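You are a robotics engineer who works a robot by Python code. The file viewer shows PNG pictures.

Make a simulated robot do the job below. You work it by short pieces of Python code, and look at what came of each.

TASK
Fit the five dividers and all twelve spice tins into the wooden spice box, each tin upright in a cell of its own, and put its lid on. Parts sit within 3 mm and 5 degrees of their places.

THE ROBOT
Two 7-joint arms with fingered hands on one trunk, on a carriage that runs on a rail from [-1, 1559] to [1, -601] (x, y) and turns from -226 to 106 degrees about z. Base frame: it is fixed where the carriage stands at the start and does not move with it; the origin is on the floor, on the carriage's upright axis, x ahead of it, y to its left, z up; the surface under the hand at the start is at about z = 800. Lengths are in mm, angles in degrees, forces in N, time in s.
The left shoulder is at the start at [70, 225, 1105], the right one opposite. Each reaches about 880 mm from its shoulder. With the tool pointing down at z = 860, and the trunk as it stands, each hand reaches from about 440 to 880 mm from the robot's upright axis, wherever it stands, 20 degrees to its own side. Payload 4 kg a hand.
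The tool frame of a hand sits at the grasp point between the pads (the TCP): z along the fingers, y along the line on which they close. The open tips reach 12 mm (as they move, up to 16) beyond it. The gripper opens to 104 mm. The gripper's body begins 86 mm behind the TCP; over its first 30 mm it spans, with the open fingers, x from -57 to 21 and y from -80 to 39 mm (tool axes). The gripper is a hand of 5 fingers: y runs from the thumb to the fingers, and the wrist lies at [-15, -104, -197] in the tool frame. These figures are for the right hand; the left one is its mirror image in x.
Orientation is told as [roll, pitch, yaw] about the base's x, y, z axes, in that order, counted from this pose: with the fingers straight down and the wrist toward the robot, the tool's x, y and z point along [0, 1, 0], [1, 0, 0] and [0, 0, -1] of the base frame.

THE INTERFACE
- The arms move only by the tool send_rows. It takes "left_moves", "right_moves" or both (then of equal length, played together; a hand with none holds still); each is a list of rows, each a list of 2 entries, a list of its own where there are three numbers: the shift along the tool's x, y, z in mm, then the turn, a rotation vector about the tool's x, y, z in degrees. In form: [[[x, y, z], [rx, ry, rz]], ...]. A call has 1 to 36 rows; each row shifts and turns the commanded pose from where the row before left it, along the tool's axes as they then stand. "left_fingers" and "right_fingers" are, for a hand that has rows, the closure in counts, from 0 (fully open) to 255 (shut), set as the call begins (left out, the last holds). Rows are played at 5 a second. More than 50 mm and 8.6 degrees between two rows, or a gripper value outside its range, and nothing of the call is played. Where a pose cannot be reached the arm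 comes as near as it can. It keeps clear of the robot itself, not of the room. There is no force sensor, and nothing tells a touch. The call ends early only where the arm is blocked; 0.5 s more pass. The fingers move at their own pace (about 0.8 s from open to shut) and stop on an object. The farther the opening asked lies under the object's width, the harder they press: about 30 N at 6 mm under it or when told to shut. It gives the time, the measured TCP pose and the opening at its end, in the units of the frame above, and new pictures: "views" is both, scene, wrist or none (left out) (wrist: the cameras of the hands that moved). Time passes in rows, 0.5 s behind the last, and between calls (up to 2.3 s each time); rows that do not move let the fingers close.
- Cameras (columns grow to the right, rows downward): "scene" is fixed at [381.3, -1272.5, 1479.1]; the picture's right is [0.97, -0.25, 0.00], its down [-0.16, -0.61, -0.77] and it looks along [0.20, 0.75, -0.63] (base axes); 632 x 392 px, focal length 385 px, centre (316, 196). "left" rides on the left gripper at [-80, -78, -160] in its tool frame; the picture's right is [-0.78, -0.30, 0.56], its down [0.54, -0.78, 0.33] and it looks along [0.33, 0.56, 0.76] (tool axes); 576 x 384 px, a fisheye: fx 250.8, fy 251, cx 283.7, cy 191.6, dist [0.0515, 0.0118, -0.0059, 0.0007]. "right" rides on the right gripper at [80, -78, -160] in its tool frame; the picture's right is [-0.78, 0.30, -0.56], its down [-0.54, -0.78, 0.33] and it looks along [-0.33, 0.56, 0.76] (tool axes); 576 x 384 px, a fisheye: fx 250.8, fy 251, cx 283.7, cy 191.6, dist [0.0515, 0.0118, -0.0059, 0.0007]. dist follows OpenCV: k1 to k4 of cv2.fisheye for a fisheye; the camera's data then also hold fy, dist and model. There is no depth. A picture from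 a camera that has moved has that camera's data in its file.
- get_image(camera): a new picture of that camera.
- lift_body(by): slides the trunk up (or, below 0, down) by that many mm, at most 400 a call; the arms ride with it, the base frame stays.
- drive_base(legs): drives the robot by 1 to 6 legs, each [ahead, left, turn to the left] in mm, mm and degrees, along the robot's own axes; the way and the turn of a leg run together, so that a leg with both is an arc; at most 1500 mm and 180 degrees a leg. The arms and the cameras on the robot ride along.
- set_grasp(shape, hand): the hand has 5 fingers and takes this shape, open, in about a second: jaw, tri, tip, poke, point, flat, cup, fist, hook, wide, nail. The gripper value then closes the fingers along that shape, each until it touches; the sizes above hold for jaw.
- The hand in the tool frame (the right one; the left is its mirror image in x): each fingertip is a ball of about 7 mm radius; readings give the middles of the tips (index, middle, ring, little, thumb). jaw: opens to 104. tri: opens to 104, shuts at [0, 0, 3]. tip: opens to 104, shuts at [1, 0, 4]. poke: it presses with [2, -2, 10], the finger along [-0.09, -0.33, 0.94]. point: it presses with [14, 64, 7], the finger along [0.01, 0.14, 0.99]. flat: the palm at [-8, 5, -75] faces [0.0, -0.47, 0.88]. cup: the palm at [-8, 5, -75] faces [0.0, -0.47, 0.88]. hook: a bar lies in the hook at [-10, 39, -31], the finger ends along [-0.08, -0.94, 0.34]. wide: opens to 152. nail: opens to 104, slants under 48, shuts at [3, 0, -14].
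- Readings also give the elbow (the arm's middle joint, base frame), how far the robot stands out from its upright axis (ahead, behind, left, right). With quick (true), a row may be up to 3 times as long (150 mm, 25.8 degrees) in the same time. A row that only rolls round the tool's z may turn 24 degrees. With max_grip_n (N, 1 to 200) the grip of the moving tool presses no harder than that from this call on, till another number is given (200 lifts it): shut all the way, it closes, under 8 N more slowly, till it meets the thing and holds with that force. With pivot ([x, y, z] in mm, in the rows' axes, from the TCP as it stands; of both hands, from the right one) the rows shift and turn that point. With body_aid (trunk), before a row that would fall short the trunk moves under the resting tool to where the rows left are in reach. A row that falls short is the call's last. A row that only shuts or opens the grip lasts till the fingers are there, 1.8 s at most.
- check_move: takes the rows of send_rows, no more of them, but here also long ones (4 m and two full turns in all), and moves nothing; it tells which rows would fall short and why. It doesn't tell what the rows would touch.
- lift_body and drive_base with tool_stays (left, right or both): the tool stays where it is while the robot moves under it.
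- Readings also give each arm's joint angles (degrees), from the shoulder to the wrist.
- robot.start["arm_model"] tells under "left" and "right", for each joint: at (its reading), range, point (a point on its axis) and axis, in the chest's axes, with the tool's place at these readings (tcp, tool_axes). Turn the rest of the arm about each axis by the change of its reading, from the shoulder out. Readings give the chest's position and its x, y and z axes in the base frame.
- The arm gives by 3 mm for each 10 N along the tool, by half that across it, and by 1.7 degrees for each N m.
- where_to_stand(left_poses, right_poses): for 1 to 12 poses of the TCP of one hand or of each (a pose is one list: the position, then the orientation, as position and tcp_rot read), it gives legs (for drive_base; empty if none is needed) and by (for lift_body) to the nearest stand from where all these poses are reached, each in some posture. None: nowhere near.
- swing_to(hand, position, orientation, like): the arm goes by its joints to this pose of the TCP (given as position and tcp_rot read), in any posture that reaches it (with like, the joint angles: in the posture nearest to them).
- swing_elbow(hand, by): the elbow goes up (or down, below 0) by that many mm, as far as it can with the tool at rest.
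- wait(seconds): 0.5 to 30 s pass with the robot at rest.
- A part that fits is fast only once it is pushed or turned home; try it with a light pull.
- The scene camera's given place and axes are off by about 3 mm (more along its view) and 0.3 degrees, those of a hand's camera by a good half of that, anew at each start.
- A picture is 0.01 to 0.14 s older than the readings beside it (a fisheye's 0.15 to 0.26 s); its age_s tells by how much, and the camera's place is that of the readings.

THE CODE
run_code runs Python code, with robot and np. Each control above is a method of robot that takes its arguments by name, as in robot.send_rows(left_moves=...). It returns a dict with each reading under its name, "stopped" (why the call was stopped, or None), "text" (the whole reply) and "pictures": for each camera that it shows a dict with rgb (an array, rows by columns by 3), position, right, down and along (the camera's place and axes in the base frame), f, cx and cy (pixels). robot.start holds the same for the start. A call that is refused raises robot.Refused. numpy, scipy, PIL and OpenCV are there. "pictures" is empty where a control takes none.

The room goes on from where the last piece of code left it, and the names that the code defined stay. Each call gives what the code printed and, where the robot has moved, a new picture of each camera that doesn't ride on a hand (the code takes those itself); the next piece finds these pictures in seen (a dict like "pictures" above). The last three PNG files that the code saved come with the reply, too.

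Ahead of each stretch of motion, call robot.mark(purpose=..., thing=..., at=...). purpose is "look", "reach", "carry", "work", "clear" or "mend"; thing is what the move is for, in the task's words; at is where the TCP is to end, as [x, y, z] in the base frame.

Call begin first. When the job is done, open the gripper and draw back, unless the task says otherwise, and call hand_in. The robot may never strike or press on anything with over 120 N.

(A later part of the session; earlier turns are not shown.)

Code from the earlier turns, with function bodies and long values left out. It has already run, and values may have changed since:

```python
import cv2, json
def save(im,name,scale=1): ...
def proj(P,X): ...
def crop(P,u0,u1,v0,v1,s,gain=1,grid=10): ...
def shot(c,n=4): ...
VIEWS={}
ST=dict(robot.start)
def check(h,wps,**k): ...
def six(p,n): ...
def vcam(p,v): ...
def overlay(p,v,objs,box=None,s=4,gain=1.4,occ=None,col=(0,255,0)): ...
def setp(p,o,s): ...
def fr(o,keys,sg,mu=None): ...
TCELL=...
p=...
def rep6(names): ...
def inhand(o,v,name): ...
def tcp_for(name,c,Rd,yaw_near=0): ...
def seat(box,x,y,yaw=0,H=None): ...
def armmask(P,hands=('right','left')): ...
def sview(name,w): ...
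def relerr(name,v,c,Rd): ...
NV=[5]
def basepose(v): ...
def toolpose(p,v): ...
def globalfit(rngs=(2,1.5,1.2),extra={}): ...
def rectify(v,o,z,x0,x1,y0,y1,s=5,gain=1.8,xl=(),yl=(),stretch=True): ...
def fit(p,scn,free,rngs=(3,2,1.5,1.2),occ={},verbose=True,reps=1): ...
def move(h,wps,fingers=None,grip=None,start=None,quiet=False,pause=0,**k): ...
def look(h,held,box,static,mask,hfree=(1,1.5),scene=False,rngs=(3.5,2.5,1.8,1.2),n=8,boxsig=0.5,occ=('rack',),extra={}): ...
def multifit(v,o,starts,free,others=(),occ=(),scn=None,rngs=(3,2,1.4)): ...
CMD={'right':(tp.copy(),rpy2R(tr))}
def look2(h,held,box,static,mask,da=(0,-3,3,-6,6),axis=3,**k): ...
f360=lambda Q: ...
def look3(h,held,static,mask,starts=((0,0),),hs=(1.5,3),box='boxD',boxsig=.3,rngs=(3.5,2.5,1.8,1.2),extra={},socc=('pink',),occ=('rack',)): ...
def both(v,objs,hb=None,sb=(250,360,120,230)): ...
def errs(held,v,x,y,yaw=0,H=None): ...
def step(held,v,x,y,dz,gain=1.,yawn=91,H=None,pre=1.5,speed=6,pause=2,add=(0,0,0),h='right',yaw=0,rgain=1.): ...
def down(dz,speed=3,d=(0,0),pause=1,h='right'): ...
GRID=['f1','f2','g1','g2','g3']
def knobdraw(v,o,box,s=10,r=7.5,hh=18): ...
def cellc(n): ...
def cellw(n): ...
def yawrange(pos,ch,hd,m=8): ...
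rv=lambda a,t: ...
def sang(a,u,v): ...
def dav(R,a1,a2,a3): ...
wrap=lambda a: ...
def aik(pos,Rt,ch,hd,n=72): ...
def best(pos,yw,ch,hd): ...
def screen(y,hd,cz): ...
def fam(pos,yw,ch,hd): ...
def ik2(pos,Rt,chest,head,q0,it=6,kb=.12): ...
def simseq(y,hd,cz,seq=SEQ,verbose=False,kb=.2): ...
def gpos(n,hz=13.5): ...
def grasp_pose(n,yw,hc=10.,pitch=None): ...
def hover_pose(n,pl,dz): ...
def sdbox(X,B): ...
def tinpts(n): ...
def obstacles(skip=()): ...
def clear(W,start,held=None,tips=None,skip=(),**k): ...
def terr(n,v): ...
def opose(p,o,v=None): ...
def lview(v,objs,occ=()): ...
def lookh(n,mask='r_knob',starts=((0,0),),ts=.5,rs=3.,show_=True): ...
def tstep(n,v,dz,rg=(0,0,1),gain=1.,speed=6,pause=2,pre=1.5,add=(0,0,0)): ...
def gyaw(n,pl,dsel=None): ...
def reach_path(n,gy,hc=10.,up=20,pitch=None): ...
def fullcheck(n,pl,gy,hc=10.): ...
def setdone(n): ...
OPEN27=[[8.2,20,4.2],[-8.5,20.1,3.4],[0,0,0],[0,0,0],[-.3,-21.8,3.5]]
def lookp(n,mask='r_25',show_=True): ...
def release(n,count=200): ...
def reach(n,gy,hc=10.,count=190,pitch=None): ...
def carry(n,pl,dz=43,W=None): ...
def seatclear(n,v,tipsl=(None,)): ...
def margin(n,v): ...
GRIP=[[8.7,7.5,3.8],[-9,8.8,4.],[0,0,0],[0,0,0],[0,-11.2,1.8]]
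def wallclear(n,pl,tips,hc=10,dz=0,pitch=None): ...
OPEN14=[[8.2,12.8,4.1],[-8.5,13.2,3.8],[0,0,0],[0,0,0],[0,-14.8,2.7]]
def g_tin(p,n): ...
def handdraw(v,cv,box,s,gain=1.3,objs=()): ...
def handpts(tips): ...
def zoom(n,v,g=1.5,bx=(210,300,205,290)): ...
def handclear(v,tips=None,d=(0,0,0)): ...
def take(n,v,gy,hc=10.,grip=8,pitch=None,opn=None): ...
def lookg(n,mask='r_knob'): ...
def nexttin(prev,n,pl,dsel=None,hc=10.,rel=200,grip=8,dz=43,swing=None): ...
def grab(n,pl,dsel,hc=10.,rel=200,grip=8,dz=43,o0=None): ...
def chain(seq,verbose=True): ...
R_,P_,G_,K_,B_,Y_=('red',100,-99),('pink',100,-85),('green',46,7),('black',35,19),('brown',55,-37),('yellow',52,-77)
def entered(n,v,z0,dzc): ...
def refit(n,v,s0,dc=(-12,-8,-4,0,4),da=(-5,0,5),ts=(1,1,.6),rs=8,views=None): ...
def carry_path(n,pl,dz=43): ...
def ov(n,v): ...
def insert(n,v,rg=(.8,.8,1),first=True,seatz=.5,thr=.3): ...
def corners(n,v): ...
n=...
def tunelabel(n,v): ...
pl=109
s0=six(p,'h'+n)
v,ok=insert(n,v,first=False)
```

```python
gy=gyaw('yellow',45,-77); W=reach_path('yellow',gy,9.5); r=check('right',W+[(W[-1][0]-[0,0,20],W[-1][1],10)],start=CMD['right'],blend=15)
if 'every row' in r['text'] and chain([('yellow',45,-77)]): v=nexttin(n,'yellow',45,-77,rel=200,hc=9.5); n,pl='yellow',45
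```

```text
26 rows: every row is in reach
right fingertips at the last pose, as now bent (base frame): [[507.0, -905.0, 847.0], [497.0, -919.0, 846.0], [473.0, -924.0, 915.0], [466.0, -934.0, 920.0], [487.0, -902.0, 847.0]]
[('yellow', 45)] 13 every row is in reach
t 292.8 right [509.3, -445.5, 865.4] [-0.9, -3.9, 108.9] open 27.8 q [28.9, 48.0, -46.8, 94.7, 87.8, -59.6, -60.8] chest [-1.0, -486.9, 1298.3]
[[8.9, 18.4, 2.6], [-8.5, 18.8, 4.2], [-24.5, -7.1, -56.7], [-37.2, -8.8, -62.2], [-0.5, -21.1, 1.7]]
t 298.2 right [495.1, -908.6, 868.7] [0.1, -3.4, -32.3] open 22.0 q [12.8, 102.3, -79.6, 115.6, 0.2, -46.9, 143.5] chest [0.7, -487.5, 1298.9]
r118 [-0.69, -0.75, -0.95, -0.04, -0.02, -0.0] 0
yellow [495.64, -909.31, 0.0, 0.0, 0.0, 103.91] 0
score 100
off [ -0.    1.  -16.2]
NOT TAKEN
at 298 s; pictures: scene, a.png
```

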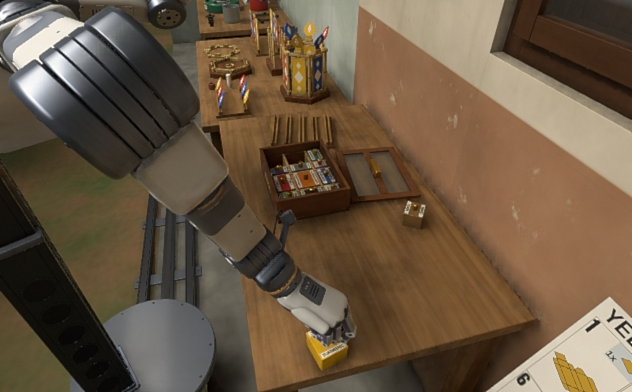

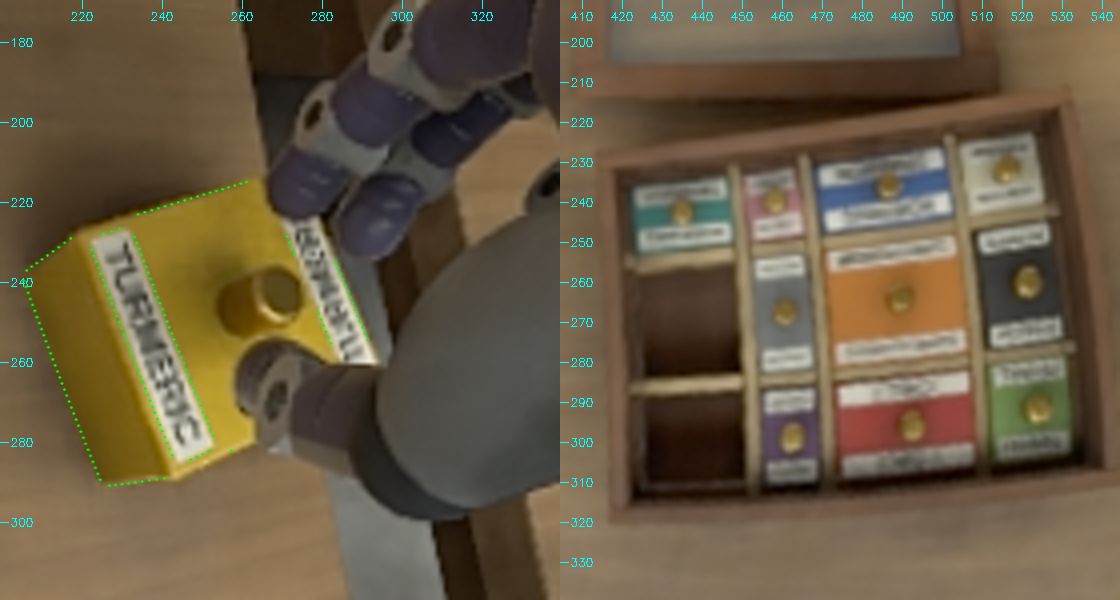

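```python
v=take(n,v,gyaw(n,pl,-77),9.5); tunelabel(n,v)
save(overlay(p,v,[n],(200,340,170,320),4.5,1.3),'a.png')
W=carry_path(n,pl,44); print(W[-1]); clear(W,CMD['right'],n,blend=18); check('right',W+[(W[-1][0]-[0,0,45],W[-1][1],12)],start=CMD['right'],blend=18);
```

```text
t 300.6 right [495.0, -907.6, 852.7] [0.1, -3.4, -32.3] open 3.5 q [12.5, 99.6, -80.2, 113.6, -1.0, -47.5, 144.3] chest [0.7, -487.4, 1298.9]
[[8.1, 5.1, 4.3], [-8.9, 8.4, 4.5], [-25.3, -7.0, -60.9], [-36.1, -7.1, -65.7], [0.1, -11.4, 2.7]]
Traceback (most recent call last):
  File "code163", line 1, in <module>
    v=take(n,v,gyaw(n,pl,-77),9.5); tunelabel(n,v)
  File "code125", line 7, in take
    return lookg(n,'r_knob')
  File "code125", line 11, in lookg
    fit(p,scn,vfree(v,1.2,.15),rngs=(3,2,1.3),reps=2,verbose=False,occ={v:[n]}); o=six(p,v); best=None
    ~~~^^^^^^^^^^^^^^^^^^^^^^^^^^^^^^^^^^^^^^^^^^^^^^^^^^^^^^^^^^^^^^^^^^^^^^^^
  File "code27", line 9, in fit
    m,n,sd=solve(p,obs,free,it=2 if reps==1 else 1)
           ~~~~~^^^^^^^^^^^^^^^^^^^^^^^^^^^^^^^^^^^
ValueError: need at least one array to concatenate
at 301 s; pictures: scene
```

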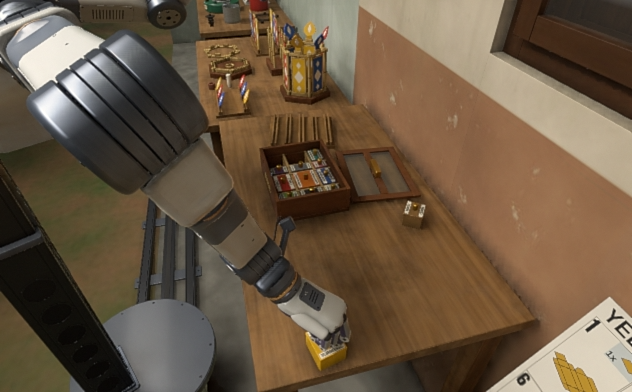

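```python
v='r%d'%NV[0]; s='s%d'%NV[0]; s0=six(p,n); o=np.array([-.5,-.7,-.8,0,0,0]); best=None
for dc in(0,-5,5,-10,10):
    setp(p,n,s0+[0,0,0,0,0,dc]); setp(p,v,o)
    fit(p,{v:[n],s:[n]},{**{v+'.'+k:(o[i],.8) for i,k in enumerate('xyz')},n+'.x':(s0[0],1.5),n+'.y':(s0[1],1.5),n+'.c':(s0[5],8),n+'.a':(0,.5),n+'.b':(0,.5)},rngs=(2.5,2,1.3),reps=3,verbose=False)
    if best is None or fit.score>best[0]+.5: best=(fit.score,six(p,n),six(p,v))
setp(p,n,best[1]); setp(p,v,best[2]); print(best); tunelabel(n,v)
save(overlay(p,v,[n],(200,340,170,320),4.5,1.3),'a.png')
W=carry_path(n,pl,44); print(W[-1]); clear(W,CMD['right'],n,blend=18); check('right',W+[(W[-1][0]-[0,0,45],W[-1][1],12)],start=CMD['right'],blend=18);
```

```text
(np.float64(87.29198159899107), array([ 494.2, -910. ,    0. ,   -0.1,   -0.7,  102.4]), array([-0.9, -0.2, -0. ,  0. ,  0. ,  0. ]))
median res 0.18 px, n=151, score 114 {'r119:yellow': (101, 0.15), 's119:yellow': (50, 0.25)}
-0.625290850611265
hyellow [0.82, -1.7, -13.67, 2.32, -3.12, 134.53] 0
(array([ 566.3, -334. ,  907.8]), array([-0.6, -3.8, 46.6]), 12)
hand {} tin {'boxD': np.float64(7.4), 'f1': np.float64(7.7), 'f2': np.float64(8.1), 'spurple': np.float64(14.4), 'sgrey': np.float64(10.6), 'g1': np.float64(7.8), 'spink': np.float64(14.4), 'steal': np.float64(11.1)}
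25 rows: every row is in reach
right fingertips at the last pose, as now bent (base frame): [[565.0, -323.0, 861.0], [580.0, -333.0, 862.0], [577.0, -358.0, 925.0], [584.0, -367.0, 931.0], [560.0, -341.0, 861.0]]
at 301 s; pictures: scene, a.png
```

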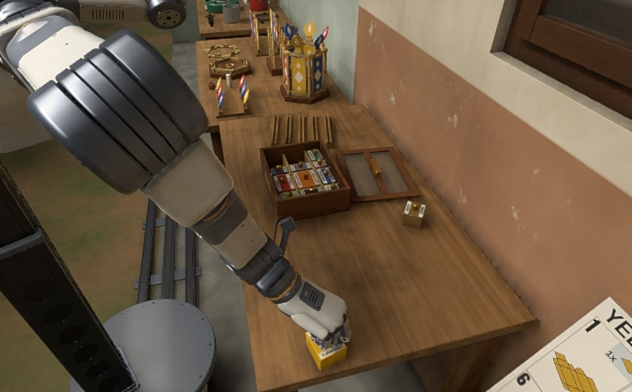

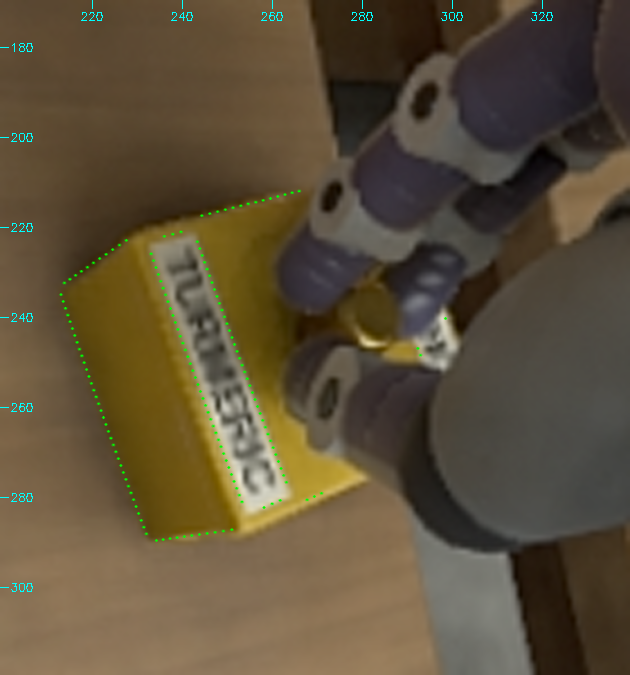

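```python
def zoom(n,v,g=1.5,bx=(205,295,205,295)):
    s='s'+v[1:]; u=proj(vcam(p,s),opose(p,'h'+n,v)[0]-[0,0,15]).round().astype(int); sb_=(u[0]-22,u[0]+23,u[1]-18,u[1]+18)
    A=np.concatenate([crop(VIEWS[v],*bx,6,g),overlay(p,v,['h'+n],bx,6,g,occ=['boxD']+GRID)],1)
    B=np.concatenate([crop(VIEWS[s],*sb_,12,g),overlay(p,s,['h'+n],sb_,12,g,occ=['boxD']+GRID)],1); B=np.pad(B,((0,0),(0,max(A.shape[1]-B.shape[1],0)),(0,0)))[:,:A.shape[1]]; save(np.concatenate([A,B],0),'a.png')
pl=47; s0=six(p,'h'+n); W=carry_path(n,pl,45); W=W[:2]+[(w[0]+[0,-2.5,0],)+tuple(w[1:]) for w in W[2:]]
v=carry(n,pl,W=W); refit(n,v,s0,dc=(-12,-8,-4,0,4),da=(-4,0,4),rs=6); corners(n,v); zoom(n,v,1.5,(200,300,200,300))
```

```text
t 305.3 right [567.4, -334.5, 911.4] [-0.7, -3.9, 46.2] open 2.5 q [41.1, 36.5, -59.6, 101.3, 28.0, -60.4, 38.6] chest [0.8, -487.4, 1299.0]
[[9.3, 4.6, 4.0], [-10.3, 10.0, 4.2], [-24.5, -4.0, -65.1], [-37.2, -4.6, -71.1], [-0.6, -10.5, 2.0]]
box score 754 held score 85 [101, 12, 7] hyellow [1.2, -2.37, -13.5, 4.06, -5.48, 128.61] 0
r120 [0.25, -0.08, -1.43, -0.24, -0.04, -0.13] 0
l120 [1.86, -1.21, -0.81, 0.04, 0.24, 0.04] 0
boxD [564.83, -418.6, 0.0, 0.0, 0.0, 1.16] 0
ERR top [2.47, -0.9, 46.32] bottom [0.67, -1.82, 46.38] rot [-1.64, 2.51, -6.27] play [1.6, 1.3]
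87 [  1.2  -2.4 -13.5   4.7  -5.5 128.2]
87 [  1.2  -2.4 -13.5   4.7  -5.5 128.2]
87 [  1.2  -2.4 -13.6   4.7  -5.5 128.2]
87 [  1.2  -2.4 -13.6   4.7  -5.5 128.2]
87 [  1.2  -2.4 -13.6   4.8  -5.4 128.1]
ERR top [2.51, -0.91, 46.28] bottom [0.64, -2.24, 46.34] rot [-2.27, 2.52, -6.69] play [1.6, 1.3]
[[-31.5, -25.1, 12.8], [-25.4, 27.5, 10.7], [26.7, -31.9, 10.3], [32.8, 20.6, 8.2]] cell 31.0 27.8
at 305 s; pictures: scene, a.png
```

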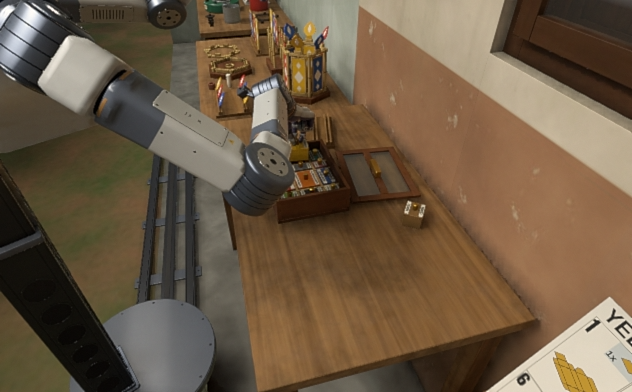

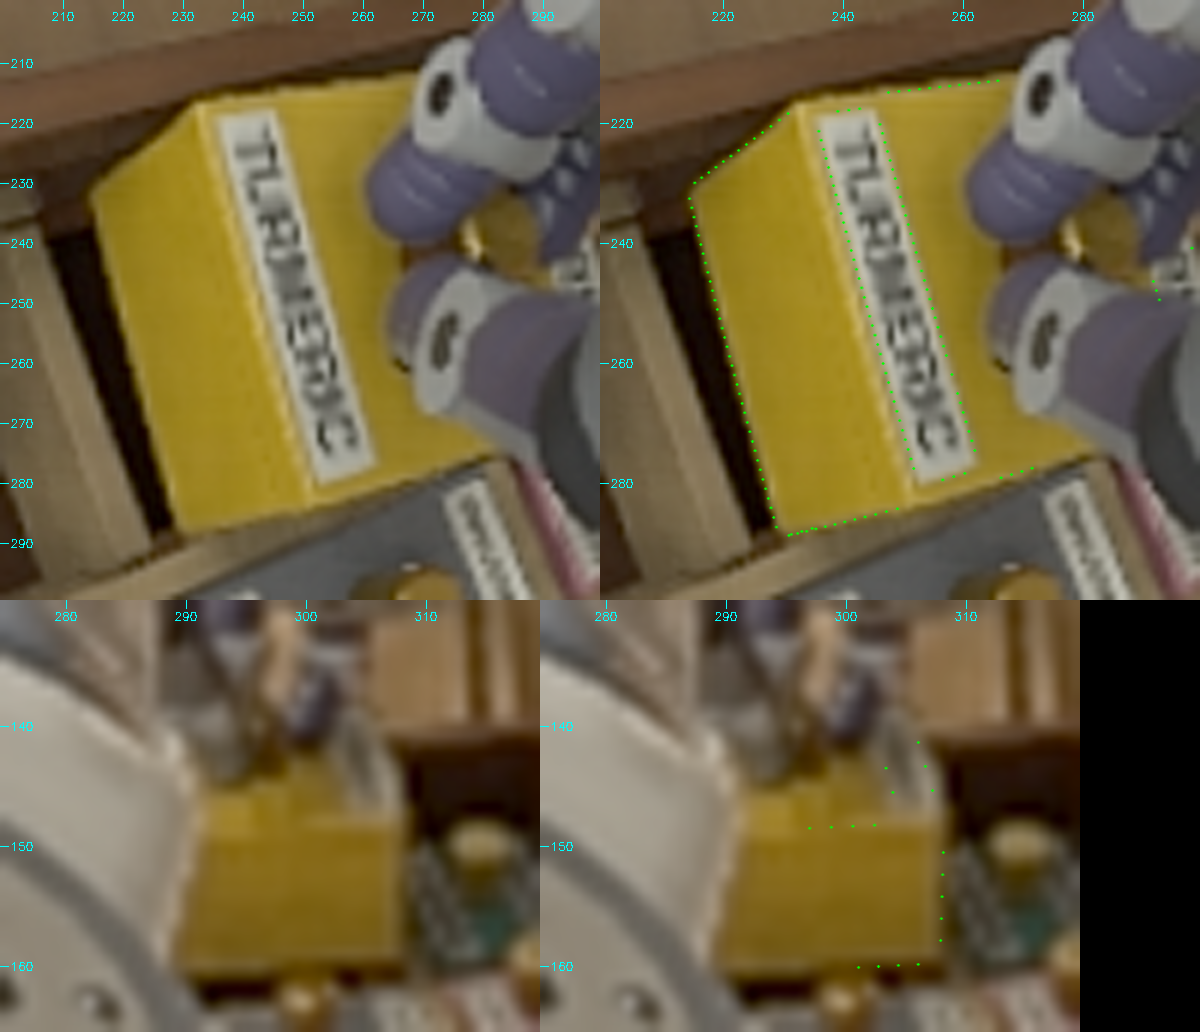

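```python
tstep(n,v,40.5,rg=(.85,.85,1),pre=None,speed=4); print(ST['right_fingertips'])
s0=six(p,'h'+n); v=lookh(n,show_=False); refit(n,v,s0,dc=(-4,0,4),da=(-2,0,2),rs=3); corners(n,v); zoom(n,v,1.5,(200,300,200,300))
```

```text
t 307.8 right [564.5, -335.6, 905.7] [-0.9, -6.5, 52.9] open 1.6 q [40.7, 39.0, -61.4, 101.2, 30.2, -52.5, 33.2] chest [0.4, -485.9, 1300.6]
[[8.3, 4.8, 4.9], [-8.7, 10.5, 4.0], [-24.5, -4.0, -65.1], [-37.2, -4.6, -71.1], [-0.6, -10.5, 2.0]]
box score 651 held score 88 [115, 10, 6] hyellow [1.16, -2.3, -13.51, 6.72, -4.94, 127.24] 0
r121 [1.09, 0.14, -1.68, -0.13, -0.03, -0.15] 0
l121 [1.98, -0.9, -0.8, -0.01, 0.27, 0.06] 0
boxD [564.83, -418.59, 0.0, 0.0, 0.0, 1.18] 0
ERR top [0.59, -0.93, 40.51] bottom [0.43, -2.42, 40.54] rot [-2.21, 0.2, -1.04] play [1.6, 1.3]
87 [  1.2  -2.3 -13.5   6.7  -4.9 127.2]
87 [  1.2  -2.3 -13.5   6.7  -4.9 127.2]
87 [  1.2  -2.3 -13.5   6.7  -4.9 127.2]
87 [  1.2  -2.3 -13.5   6.7  -4.9 127.2]
87 [  1.2  -2.3 -13.5   6.7  -4.9 127.2]
ERR top [0.59, -0.92, 40.53] bottom [0.42, -2.41, 40.56] rot [-2.21, 0.2, -1.05] play [1.6, 1.3]
[[-29.4, -28.3, 5.8], [-28.4, 24.6, 3.8], [29.3, -29.4, 5.6], [30.2, 23.5, 3.6]] cell 31.0 27.8
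at 308 s; pictures: scene, a.png
```

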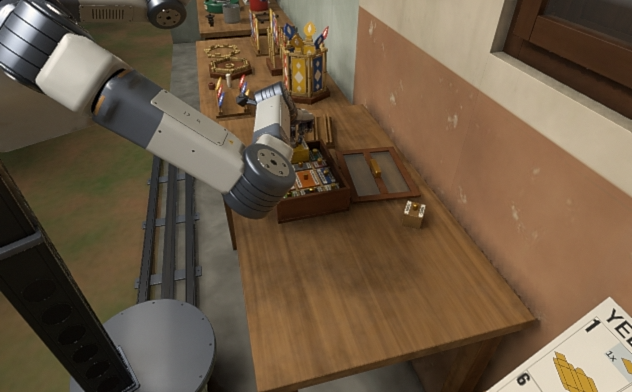

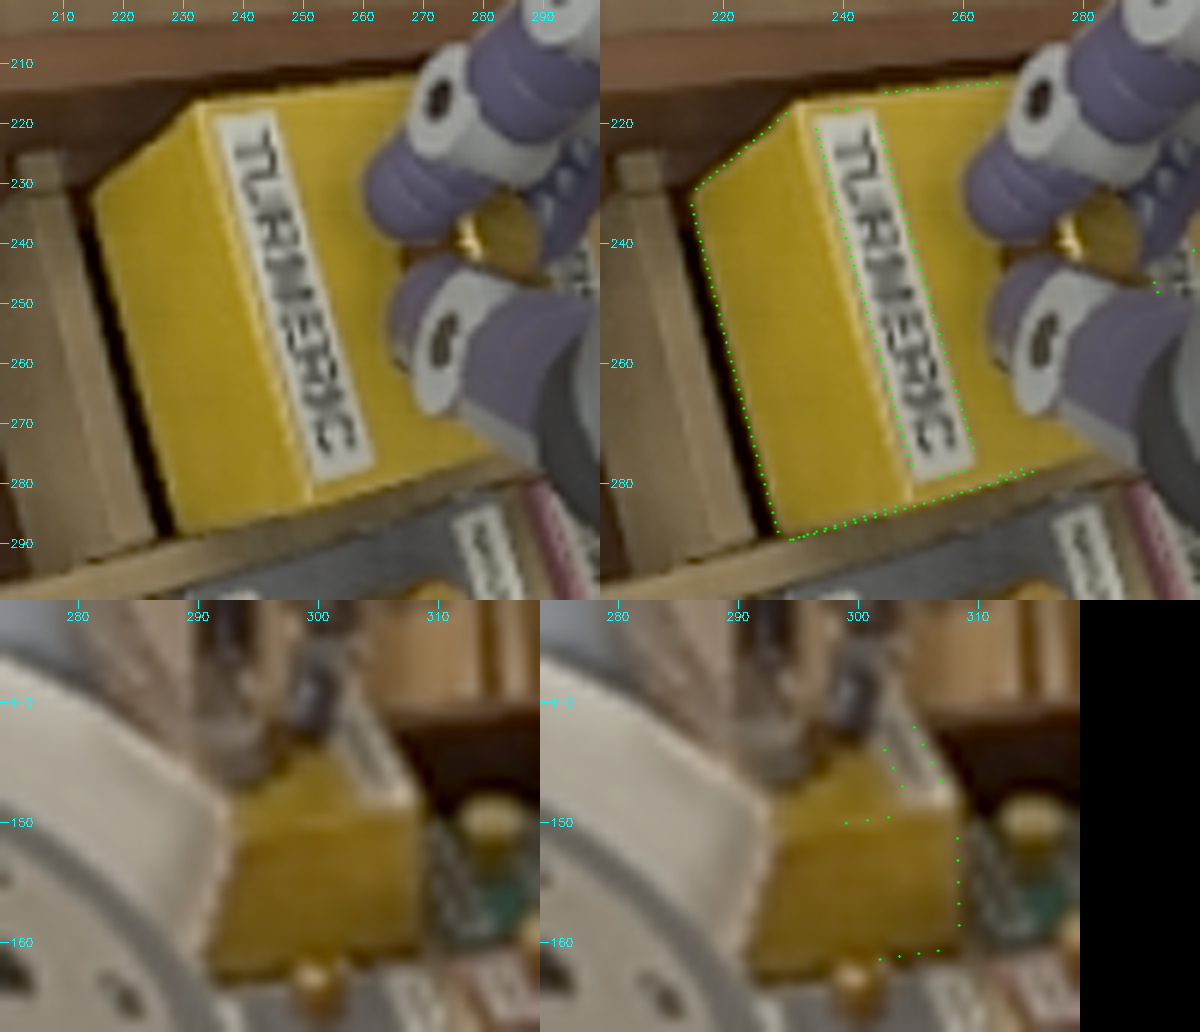

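```python
def chroma(P): 
    a=P['rgb'].astype(np.float32); return (a[...,0]+a[...,1]-2*a[...,2])
bx=(205,295,205,295)
ims=[]
for k in('r120',v):
    c=chroma(VIEWS[k])[bx[2]:bx[3],bx[0]:bx[1]]; c=cv2.resize(c,None,fx=7,fy=7,interpolation=cv2.INTER_CUBIC); ims.append(c)
m0=ims[0]>.55*np.percentile(ims[0],80); m1=ims[1]>.55*np.percentile(ims[1],80)
D=np.stack([m0,m1,m1],-1).astype(np.uint8)*200
out=[]
for a0 in(3,5,7):
    setp(p,'h'+n,[1.2,-2.35,-13.5,a0,-5.2,128]); vs=['r120',v,'s120','s'+v[1:],'l120','l'+v[1:]]
    fit(p,{k:['h'+n] for k in vs},{**fr('h'+n,'xyz',.7),**fr('h'+n,'abc',4)},rngs=(1.8,1.2),occ={k:['boxD']+GRID for k in vs},reps=3); rep6(['h'+n]); terr(n,v)
save(np.concatenate([D,overlay(p,v,['h'+n],bx,7,1.5)],1),'a.png')
l='l'+v[1:]; u=proj(vcam(p,l),opose(p,'h'+n,v)[0]).round().astype(int); save(overlay(p,l,['h'+n,'boxD']+GRID,(u[0]-35,u[0]+35,u[1]-30,u[1]+30),10,1.5),'b.png')
```

```text
median res 0.21 px, n=237, score 168 {'r120:hyellow': (101, 0.17), 'r121:hyellow': (102, 0.19), 's120:hyellow': (12, 0.51), 's121:hyellow': (11, 0.4), 'l120:hyellow': (6, 0.61), 'l121:hyellow': (5, 0.38)}
hyellow [1.16, -2.42, -13.57, 4.27, -5.21, 128.46] 0
ERR top [0.7, -1.0, 40.45] bottom [0.44, -0.91, 40.45] rot [0.13, 0.38, 0.2] play [1.6, 1.3]
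median res 0.21 px, n=235, score 164 {'r120:hyellow': (100, 0.15), 'r121:hyellow': (101, 0.19), 's120:hyellow': (12, 0.51), 's121:hyellow': (11, 0.41), 'l120:hyellow': (6, 0.6), 'l121:hyellow': (5, 0.37)}
hyellow [1.17, -2.45, -13.64, 4.53, -5.22, 128.33] 0
ERR top [0.73, -1.0, 40.39] bottom [0.46, -1.08, 40.39] rot [-0.12, 0.4, 0.07] play [1.6, 1.3]
median res 0.20 px, n=262, score 169 {'r120:hyellow': (112, 0.2), 'r121:hyellow': (114, 0.17), 's120:hyellow': (11, 0.5), 's121:hyellow': (11, 0.55), 'l120:hyellow': (7, 0.39), 'l121:hyellow': (7, 0.38)}
hyellow [1.1, -2.2, -13.17, 6.78, -5.07, 127.11] 0
ERR top [0.45, -0.94, 40.84] bottom [0.19, -2.47, 40.87] rot [-2.26, 0.35, -1.15] play [1.6, 1.3]
at 308 s; pictures: a.png, b.png
```

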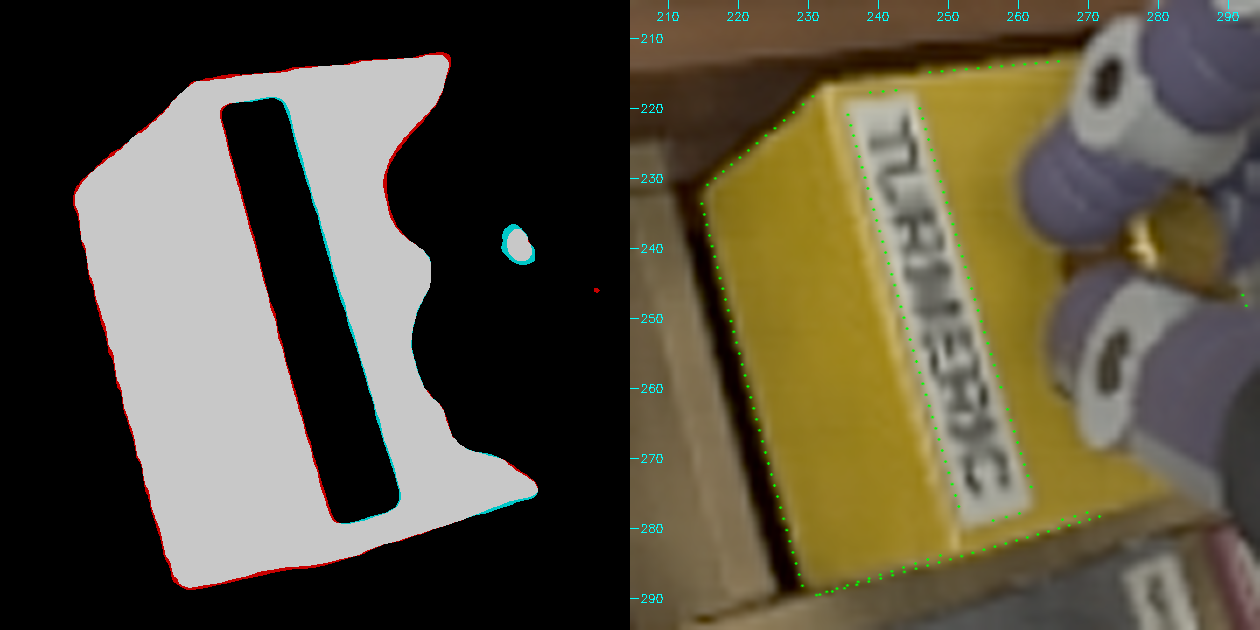

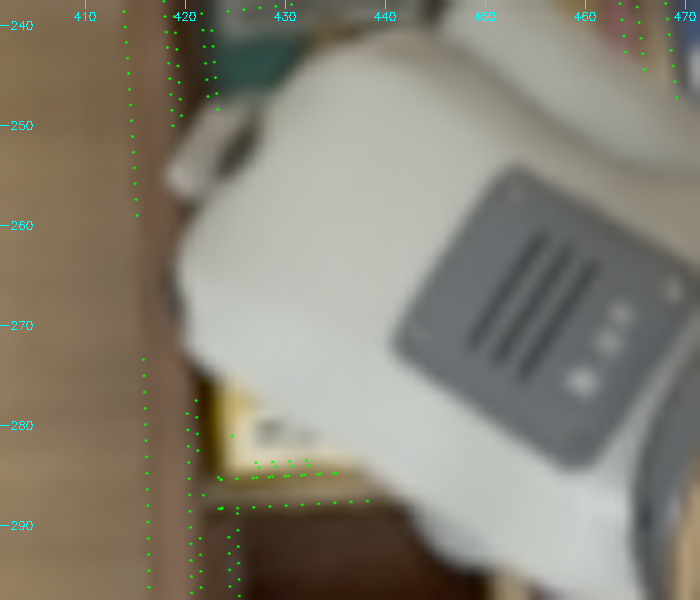

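```python
x,y,cx,cy=cellc(n); hx_=p['tr2']/2+cx/2; hy_=p['tc1']/2+cy/2
Tb,Qb=opose(p,'boxD'); print('cam in box',(Qb.T@(vcam(p,v)['position']-Tb)).round(1),'cell',x,y,hx_,hy_)
ims=[rectify(v,'boxD',z,x-55,x+5,y-42,y+42,s=11,gain=1.4,xl=(x-hx_,),yl=(y-hy_,y+hy_,y-hy_-p['th']),stretch=False) for z in(p['zl'],p['zl']+4.7)]
save(np.concatenate(ims,0),'a.png')
```

```text
cam in box [-121.7   62.   253.2] cell 5.689160534549062 84.52989139640859 30.97118149270625 27.768153927969408
at 308 s; pictures: a.png
```

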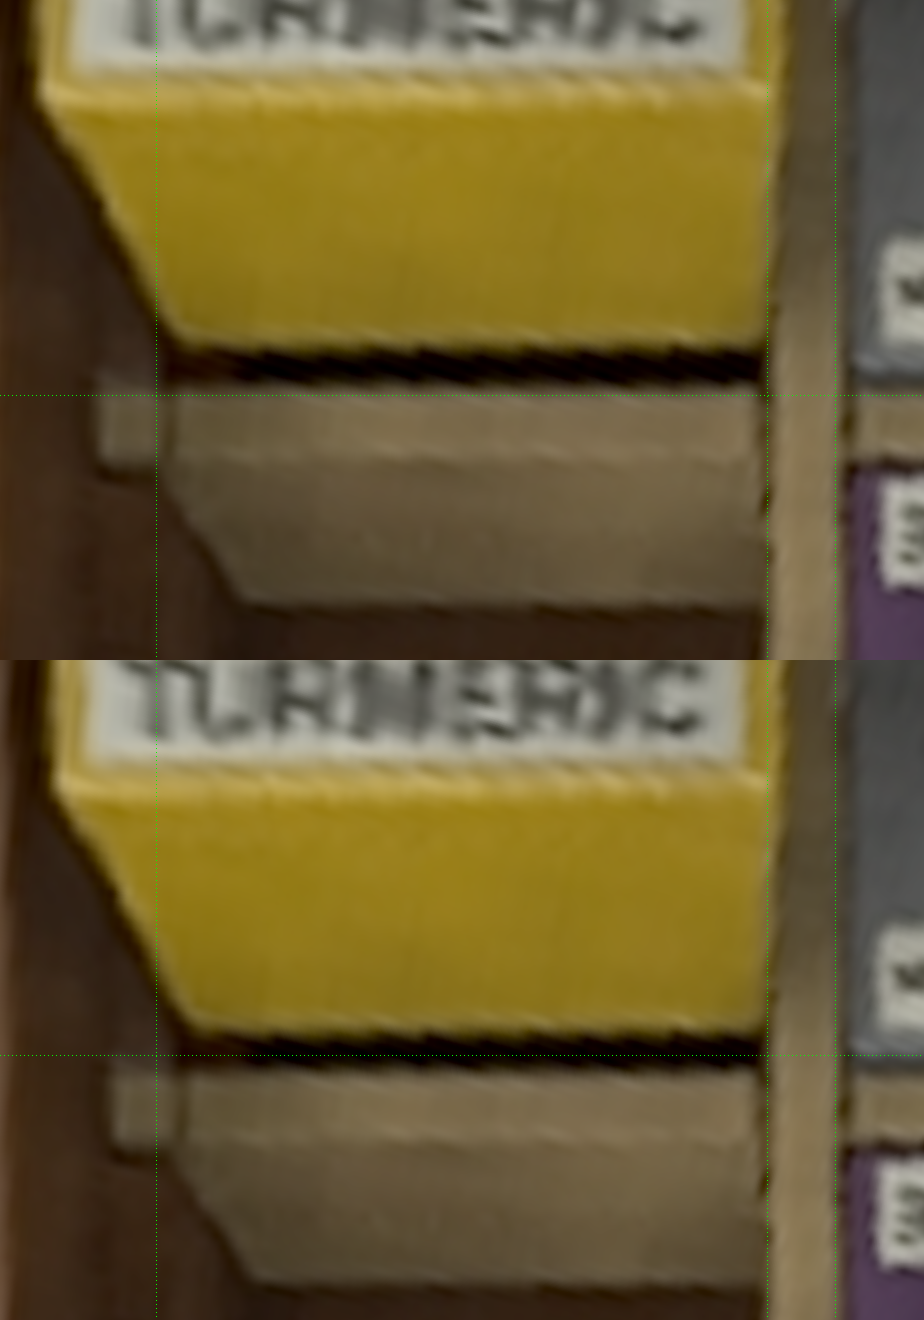

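```python
setp(p,'h'+n,[1.16,-2.42,-13.57,4.3,-5.2,128.4]); s0=six(p,'h'+n)
tstep(n,v,30.5,rg=(0,0,0),gain=0,pre=1.5,speed=4,add=(-.2,1.05,0)); v=lookh(n,rs=1.,show_=False); ok,top=entered(n,v,s0,30.5); corners(n,v); print(ST['right_fingertips'])
def rect2(n,v,dzs=(0,),s=9):
    x,y,cx,cy=cellc(n); c,r=TCELL[n]; hx_=p['tr%d'%r]/2+cx/2; hy_=p['tc%d'%c]/2+cy/2
    return np.concatenate([rectify(v,'boxD',p['zl']+z,x-hx_-18,x+hx_+8,y-hy_-14,y+hy_+14,s=s,gain=1.6,xl=(x-hx_,x+hx_),yl=(y-hy_,y+hy_),stretch=False) for z in dzs],1)
save(rect2(n,v),'a.png'); print('hand at seat',[handclear(v,t,(0,0,.5-top[2])) for t in(None,OPEN14,OPEN27)])
```

```text
t 308.9 right [564.0, -335.2, 895.5] [-1.4, -6.8, 53.0] open 1.1 q [39.9, 38.3, -61.6, 100.2, 28.6, -51.5, 33.4] chest [0.4, -485.8, 1300.6]
box score 713 held score 66 [77, 9, 5] hyellow [1.15, -2.33, -13.68, 4.6, -4.95, 128.81] 0
r122 [0.67, 0.37, -0.96, -0.13, 0.02, -0.15] 0
l122 [1.61, -1.01, -0.86, -0.01, 0.23, 0.06] 0
boxD [564.83, -418.59, 0.0, 0.0, 0.0, 1.21] 0
ERR top [0.37, 0.23, 30.83] bottom [0.63, 0.04, 30.83] rot [-0.29, -0.39, 0.52] play [1.6, 1.3]
ERR top [0.37, 0.23, 30.83] bottom [0.63, 0.04, 30.83] rot [-0.29, -0.39, 0.52] play [1.6, 1.3]
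entered True
[[-28.5, -26.7, -5.1], [-29.0, 26.2, -5.3], [30.2, -26.2, -4.7], [29.7, 26.8, -4.9]] cell 31.0 27.8
[[9.2, 3.8, 4.5], [-8.7, 10.5, 4.0], [-24.5, -4.0, -65.1], [-37.2, -4.6, -71.1], [-0.6, -10.5, 2.0]]
hand at seat [6.7, 1.2, -3.9]
at 309 s; pictures: scene, a.png
```

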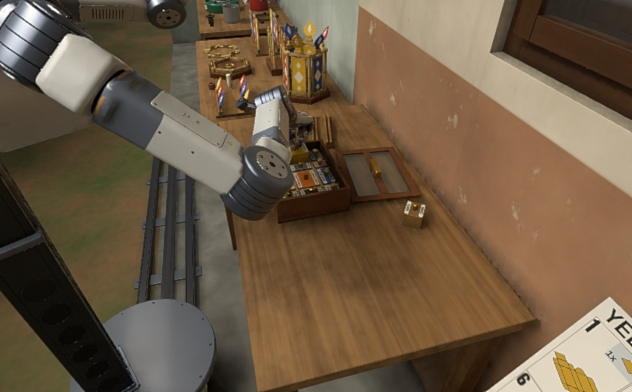

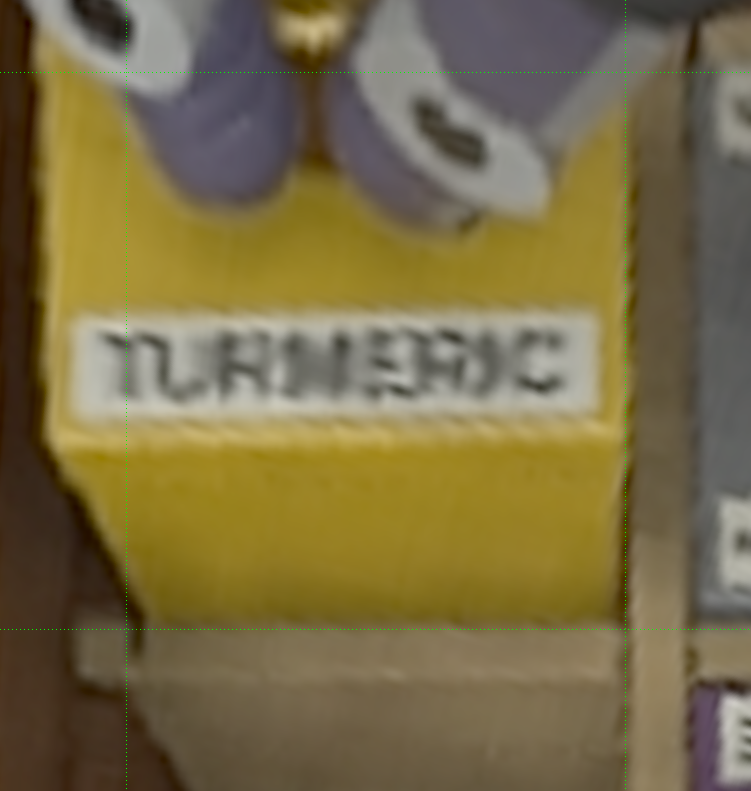

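```python
down(top[2]-.6,10,d=(-.2,-.2),pause=2); v=lookh(n,rs=1.,show_=False); save(ov(n,v),'a.png'); print(handclear(v),handclear(v,OPEN14)); CMD['right']=toolpose(p,v)
for a in range(35,75,5): print(a,[round(float(wallclear('brown',a,t,9.5,1)),1) for t in(GRIP,OPEN14)],end='; ')
chain([('brown',50,-37)])
```

```text
t 310.3 right [563.1, -334.2, 865.5] [-1.3, -6.8, 52.9] open 2.6 q [37.6, 36.9, -62.1, 96.4, 26.3, -47.9, 33.2] chest [-0.0, -486.1, 1300.7]
box score 598 held score 52 [62, 5, 4] hyellow [1.53, -2.13, -13.72, 4.14, -5.45, 128.45] 0
r123 [1.01, -0.1, -0.3, 0.02, 0.1, -0.15] 0
l123 [2.17, -0.73, -1.2, -0.02, 0.26, 0.06] 0
boxD [564.82, -418.59, 0.0, 0.0, 0.0, 1.22] 0
ERR top [0.12, 0.73, 1.21] bottom [-0.07, 1.02, 1.21] rot [0.44, 0.28, 0.12] play [1.6, 1.3]
7.9 1.5
35 [3.0, 0.1]; 40 [4.1, 1.4]; 45 [5.3, 2.2]; 50 [4.6, 1.3]; 55 [4.1, 0.6]; 60 [3.8, 0.0]; 65 [3.6, -0.3]; 70 [3.6, -0.5]; [('brown', 50)] 9 every row is in reach
at 310 s; pictures: scene, a.png
```

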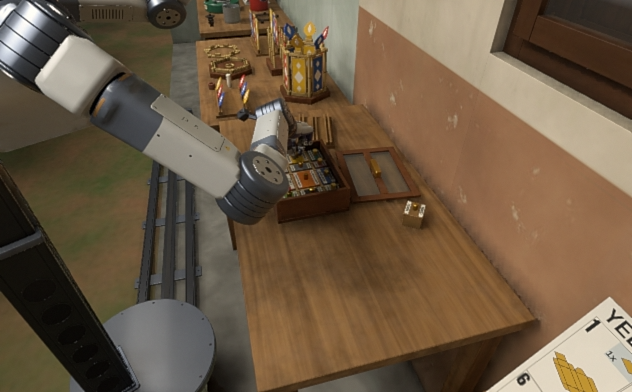

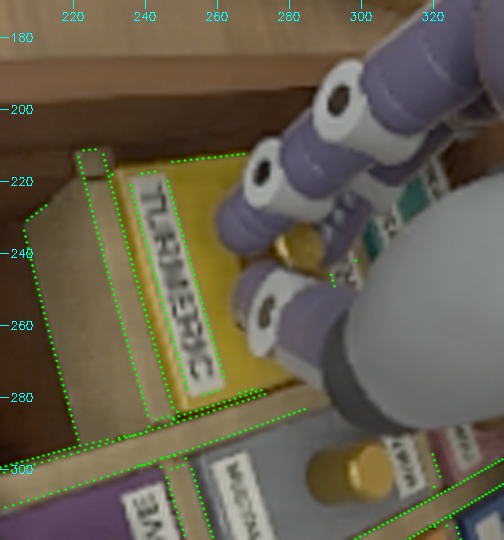

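```python
KN=np.array([.2,1.2,3.3])
v=nexttin(n,'brown',44,-37,rel=224,hc=9.5,dz=49); n,pl='brown',44
```

```text
t 311.5 right [563.1, -333.9, 865.7] [-1.3, -6.8, 52.9] open 11.4 q [37.6, 36.9, -62.1, 96.5, 26.3, -47.9, 33.2] chest [-0.0, -485.9, 1300.7]
[[8.8, 9.3, 4.1], [-9.1, 14.1, 5.0], [-24.5, -4.0, -65.1], [-37.2, -4.6, -71.1], [-1.4, -13.3, 1.6]]
t 315.0 right [808.5, -621.3, 871.2] [0.2, -3.6, 7.3] open 13.1 q [42.6, 48.8, -49.7, 62.9, 39.6, -42.6, 37.5] chest [0.4, -485.9, 1301.0]
r124 [0.92, 0.02, -0.66, 0.23, -0.13, -0.13] 0
brown [808.66, -622.24, 0.0, 0.0, 0.0, -35.62] 0
score 331
off [ -2.2  -1.2 -18.2]
t 318.3 right [806.0, -623.3, 853.0] [0.2, -3.6, 7.3] open 5.9 q [41.4, 47.7, -49.7, 61.0, 38.7, -40.4, 37.8] chest [0.3, -485.9, 1301.0]
[[9.6, 9.1, 3.7], [-9.2, 8.7, 4.4], [-24.7, -7.3, -62.4], [-36.3, -8.3, -66.4], [0.3, -10.8, 3.4]]
score 73 spin -0.7
r125 [1.6, -0.23, 0.14, 0.16, 0.77, 0.03] 0
brown [808.71, -621.92, 0.0, -0.12, -0.93, -36.33] 0
hbrown [0.01, 0.93, -14.03, -2.46, 0.84, -43.63] 0
place at [ 1.2 -2.3 44.8]
hand {} tin {'boxD': np.float64(7.4), 'sgrey': np.float64(16.9), 'f1': np.float64(12.7), 'g1': np.float64(12.8), 'syellow': np.float64(14.1), 'spurple': np.float64(13.8)}
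17 rows: every row is in reach
right fingertips at the last pose, as now bent (base frame): [[507.0, -323.0, 910.0], [520.0, -336.0, 910.0], [519.0, -361.0, 975.0], [526.0, -370.0, 980.0], [499.0, -344.0, 910.0]]
at 318 s; pictures: scene, a.png
```

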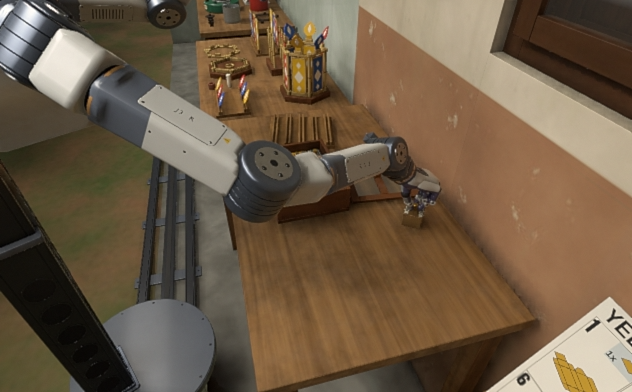

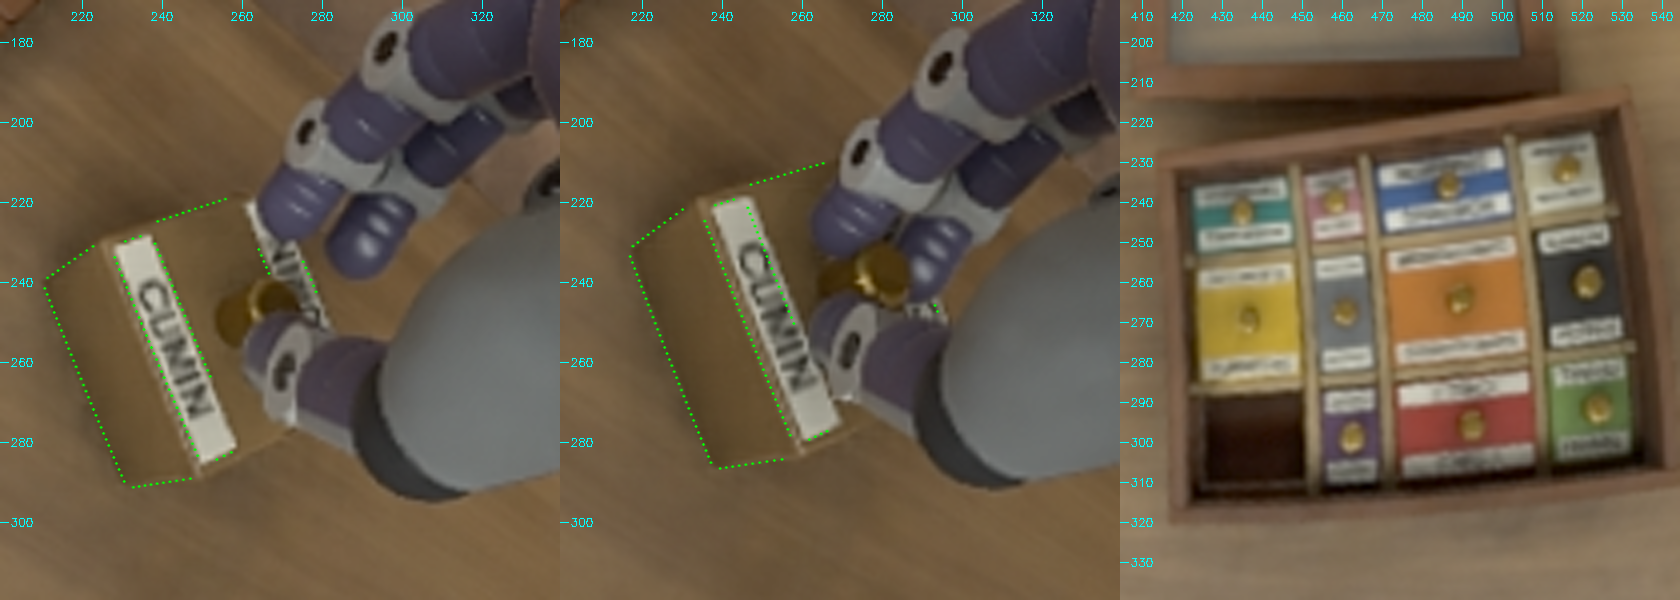

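```python
setp(p,v,[1.,0,-.5,.1,0,-.05]); q=six(p,n); q[3:5]=0; setp(p,n,q); s='s'+v[1:]
fit(p,{v:[n],s:[n]},{**fr(v,'xyz',.8),**fr(n,'xy',1),n+'.c':(None,2),'li_'+n:(-.4,.5)},rngs=(2,1.3),reps=3); inhand(n,v,'h'+n)
pl=45; s0=six(p,'h'+n); W=carry_path(n,pl,49); W=W[:2]+[(w[0]+[1.,-1.,0],)+tuple(w[1:]) for w in W[2:]]
clear(W,CMD['right'],n,blend=18); r=check('right',W+[(W[-1][0]-[0,0,50],W[-1][1],12)],start=CMD['right'],blend=18)
if 'every row' in r['text']:
    v=carry(n,pl,W=W); refit(n,v,s0,dc=(-8,-4,0,4),da=(-3,0,3),rs=4); corners(n,v); zoom(n,v,1.8,(200,300,200,300))
```

```text
median res 0.25 px, n=115, score 67 {'r125:brown': (85, 0.25), 's125:brown': (30, 0.23)}
hbrown [1.01, 0.02, -12.95, -2.74, 2.43, -43.62] 0
hand {} tin {'boxD': np.float64(8.4), 'sgrey': np.float64(15.8), 'f1': np.float64(12.6), 'g1': np.float64(12.7), 'syellow': np.float64(13.5), 'spurple': np.float64(13.1)}
21 rows: every row is in reach
right fingertips at the last pose, as now bent (base frame): [[506.0, -325.0, 859.0], [519.0, -337.0, 859.0], [517.0, -363.0, 924.0], [523.0, -372.0, 929.0], [499.0, -345.0, 859.0]]
t 322.3 right [505.4, -339.6, 911.5] [0.4, -3.0, 44.6] open 4.7 q [37.7, 37.0, -61.9, 111.2, 21.9, -67.1, 47.8] chest [0.4, -485.9, 1300.7]
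[[9.6, 9.1, 3.7], [-9.2, 8.7, 4.4], [-25.6, -3.5, -65.7], [-36.3, -5.2, -70.4], [0.1, -8.9, 3.2]]
box score 481 held score 68 [87, 2] hbrown [1.21, 0.5, -13.02, -2.83, 6.04, -43.34] 0
r126 [1.15, 1.02, -0.65, -0.14, 0.3, -0.12] 0
l126 [2.07, -0.4, -1.03, -0.06, 0.27, 0.03] 0
boxD [564.82, -418.6, 0.0, 0.0, 0.0, 1.24] 0
ERR top [1.03, -0.57, 47.86] bottom [-1.95, -0.97, 47.98] rot [-0.59, 4.41, 0.07] play [1.9, 1.3]
69 [  1.4   0.6 -13.1  -1.6   6.1 -42.6]
68 [  1.4   0.6 -13.1  -1.5   6.1 -42.6]
68 [  1.2   0.5 -13.   -2.8   6.1 -43.3]
68 [  1.2   0.5 -13.   -2.8   6.1 -43.3]
68 [  1.2   0.5 -13.   -2.8   6.1 -43.3]
ERR top [1.08, -0.41, 47.76] bottom [-1.92, -0.0, 47.88] rot [0.67, 4.43, 0.81] play [1.9, 1.3]
[[20.6, 26.8, 10.6], [21.3, -26.1, 10.0], [-25.1, 26.1, 14.1], [-24.4, -26.8, 13.5]] cell 24.9 27.8
at 322 s; pictures: scene, a.png
```

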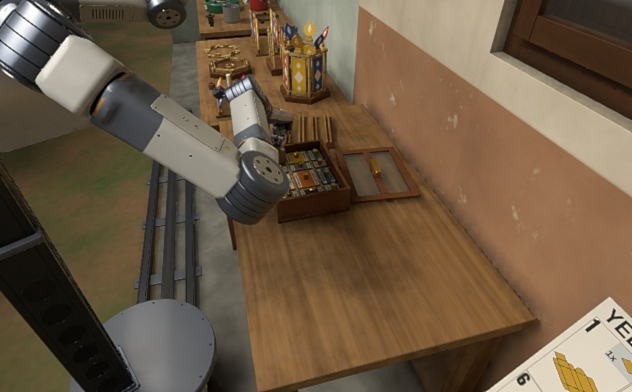

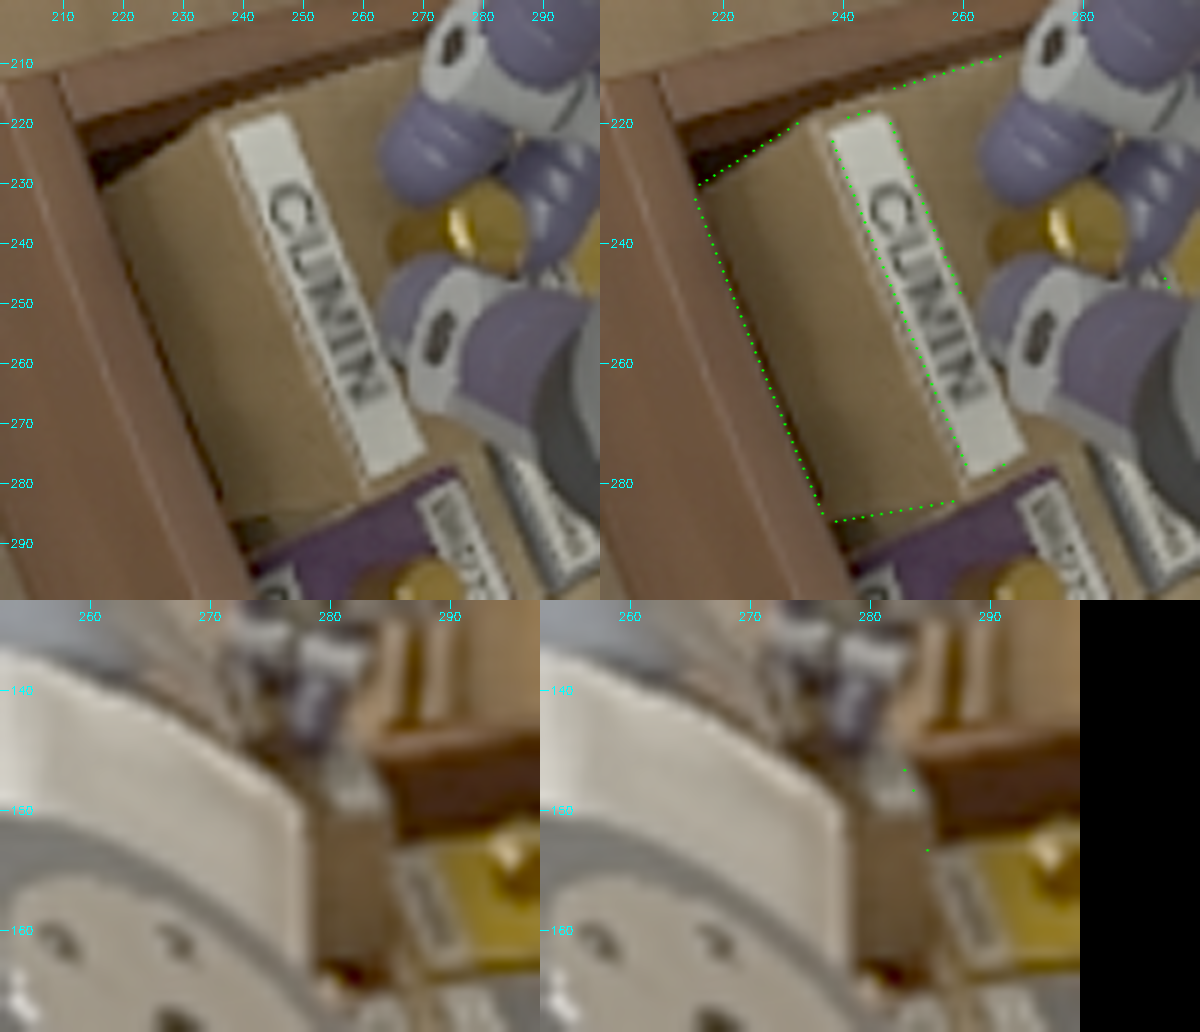

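```python
bx=(205,255,215,295)
def st_(P,bx,s):
    im=crop(P,*bx,s,1.0).astype(np.float32); lo,hi=np.percentile(im,[1,75]); return (np.clip((im-lo)/(hi-lo),0,1)**.8*255).astype(np.uint8)
P=shot('right',24); VIEWS[v]['rgb']=P['rgb']
A=st_(VIEWS['r125'],bx,11); B=st_(VIEWS[v],bx,11)
save(np.concatenate([A,B],1),'a.png')
# brightness profile across the near bottom edge
C=vcam(p,v); g_=P['rgb'].astype(np.float32).sum(2)/3
for row in(236,245,255,265,275,282):
    u0=int(215.7+(row-231)*.39)-3; print(row,u0,g_[row,u0:u0+11].round().astype(int).tolist())
```

```text
236 214 [37, 36, 37, 23, 18, 19, 23, 24, 25, 26, 27]
245 218 [32, 31, 24, 10, 21, 21, 22, 23, 23, 25, 26]
255 222 [35, 35, 24, 12, 17, 21, 22, 23, 24, 25, 26]
265 225 [35, 36, 36, 23, 13, 17, 24, 24, 25, 25, 25]
275 229 [35, 35, 36, 24, 8, 11, 19, 20, 21, 22, 24]
282 232 [36, 37, 36, 26, 4, 16, 19, 21, 23, 24, 26]
at 322 s; pictures: a.png
```

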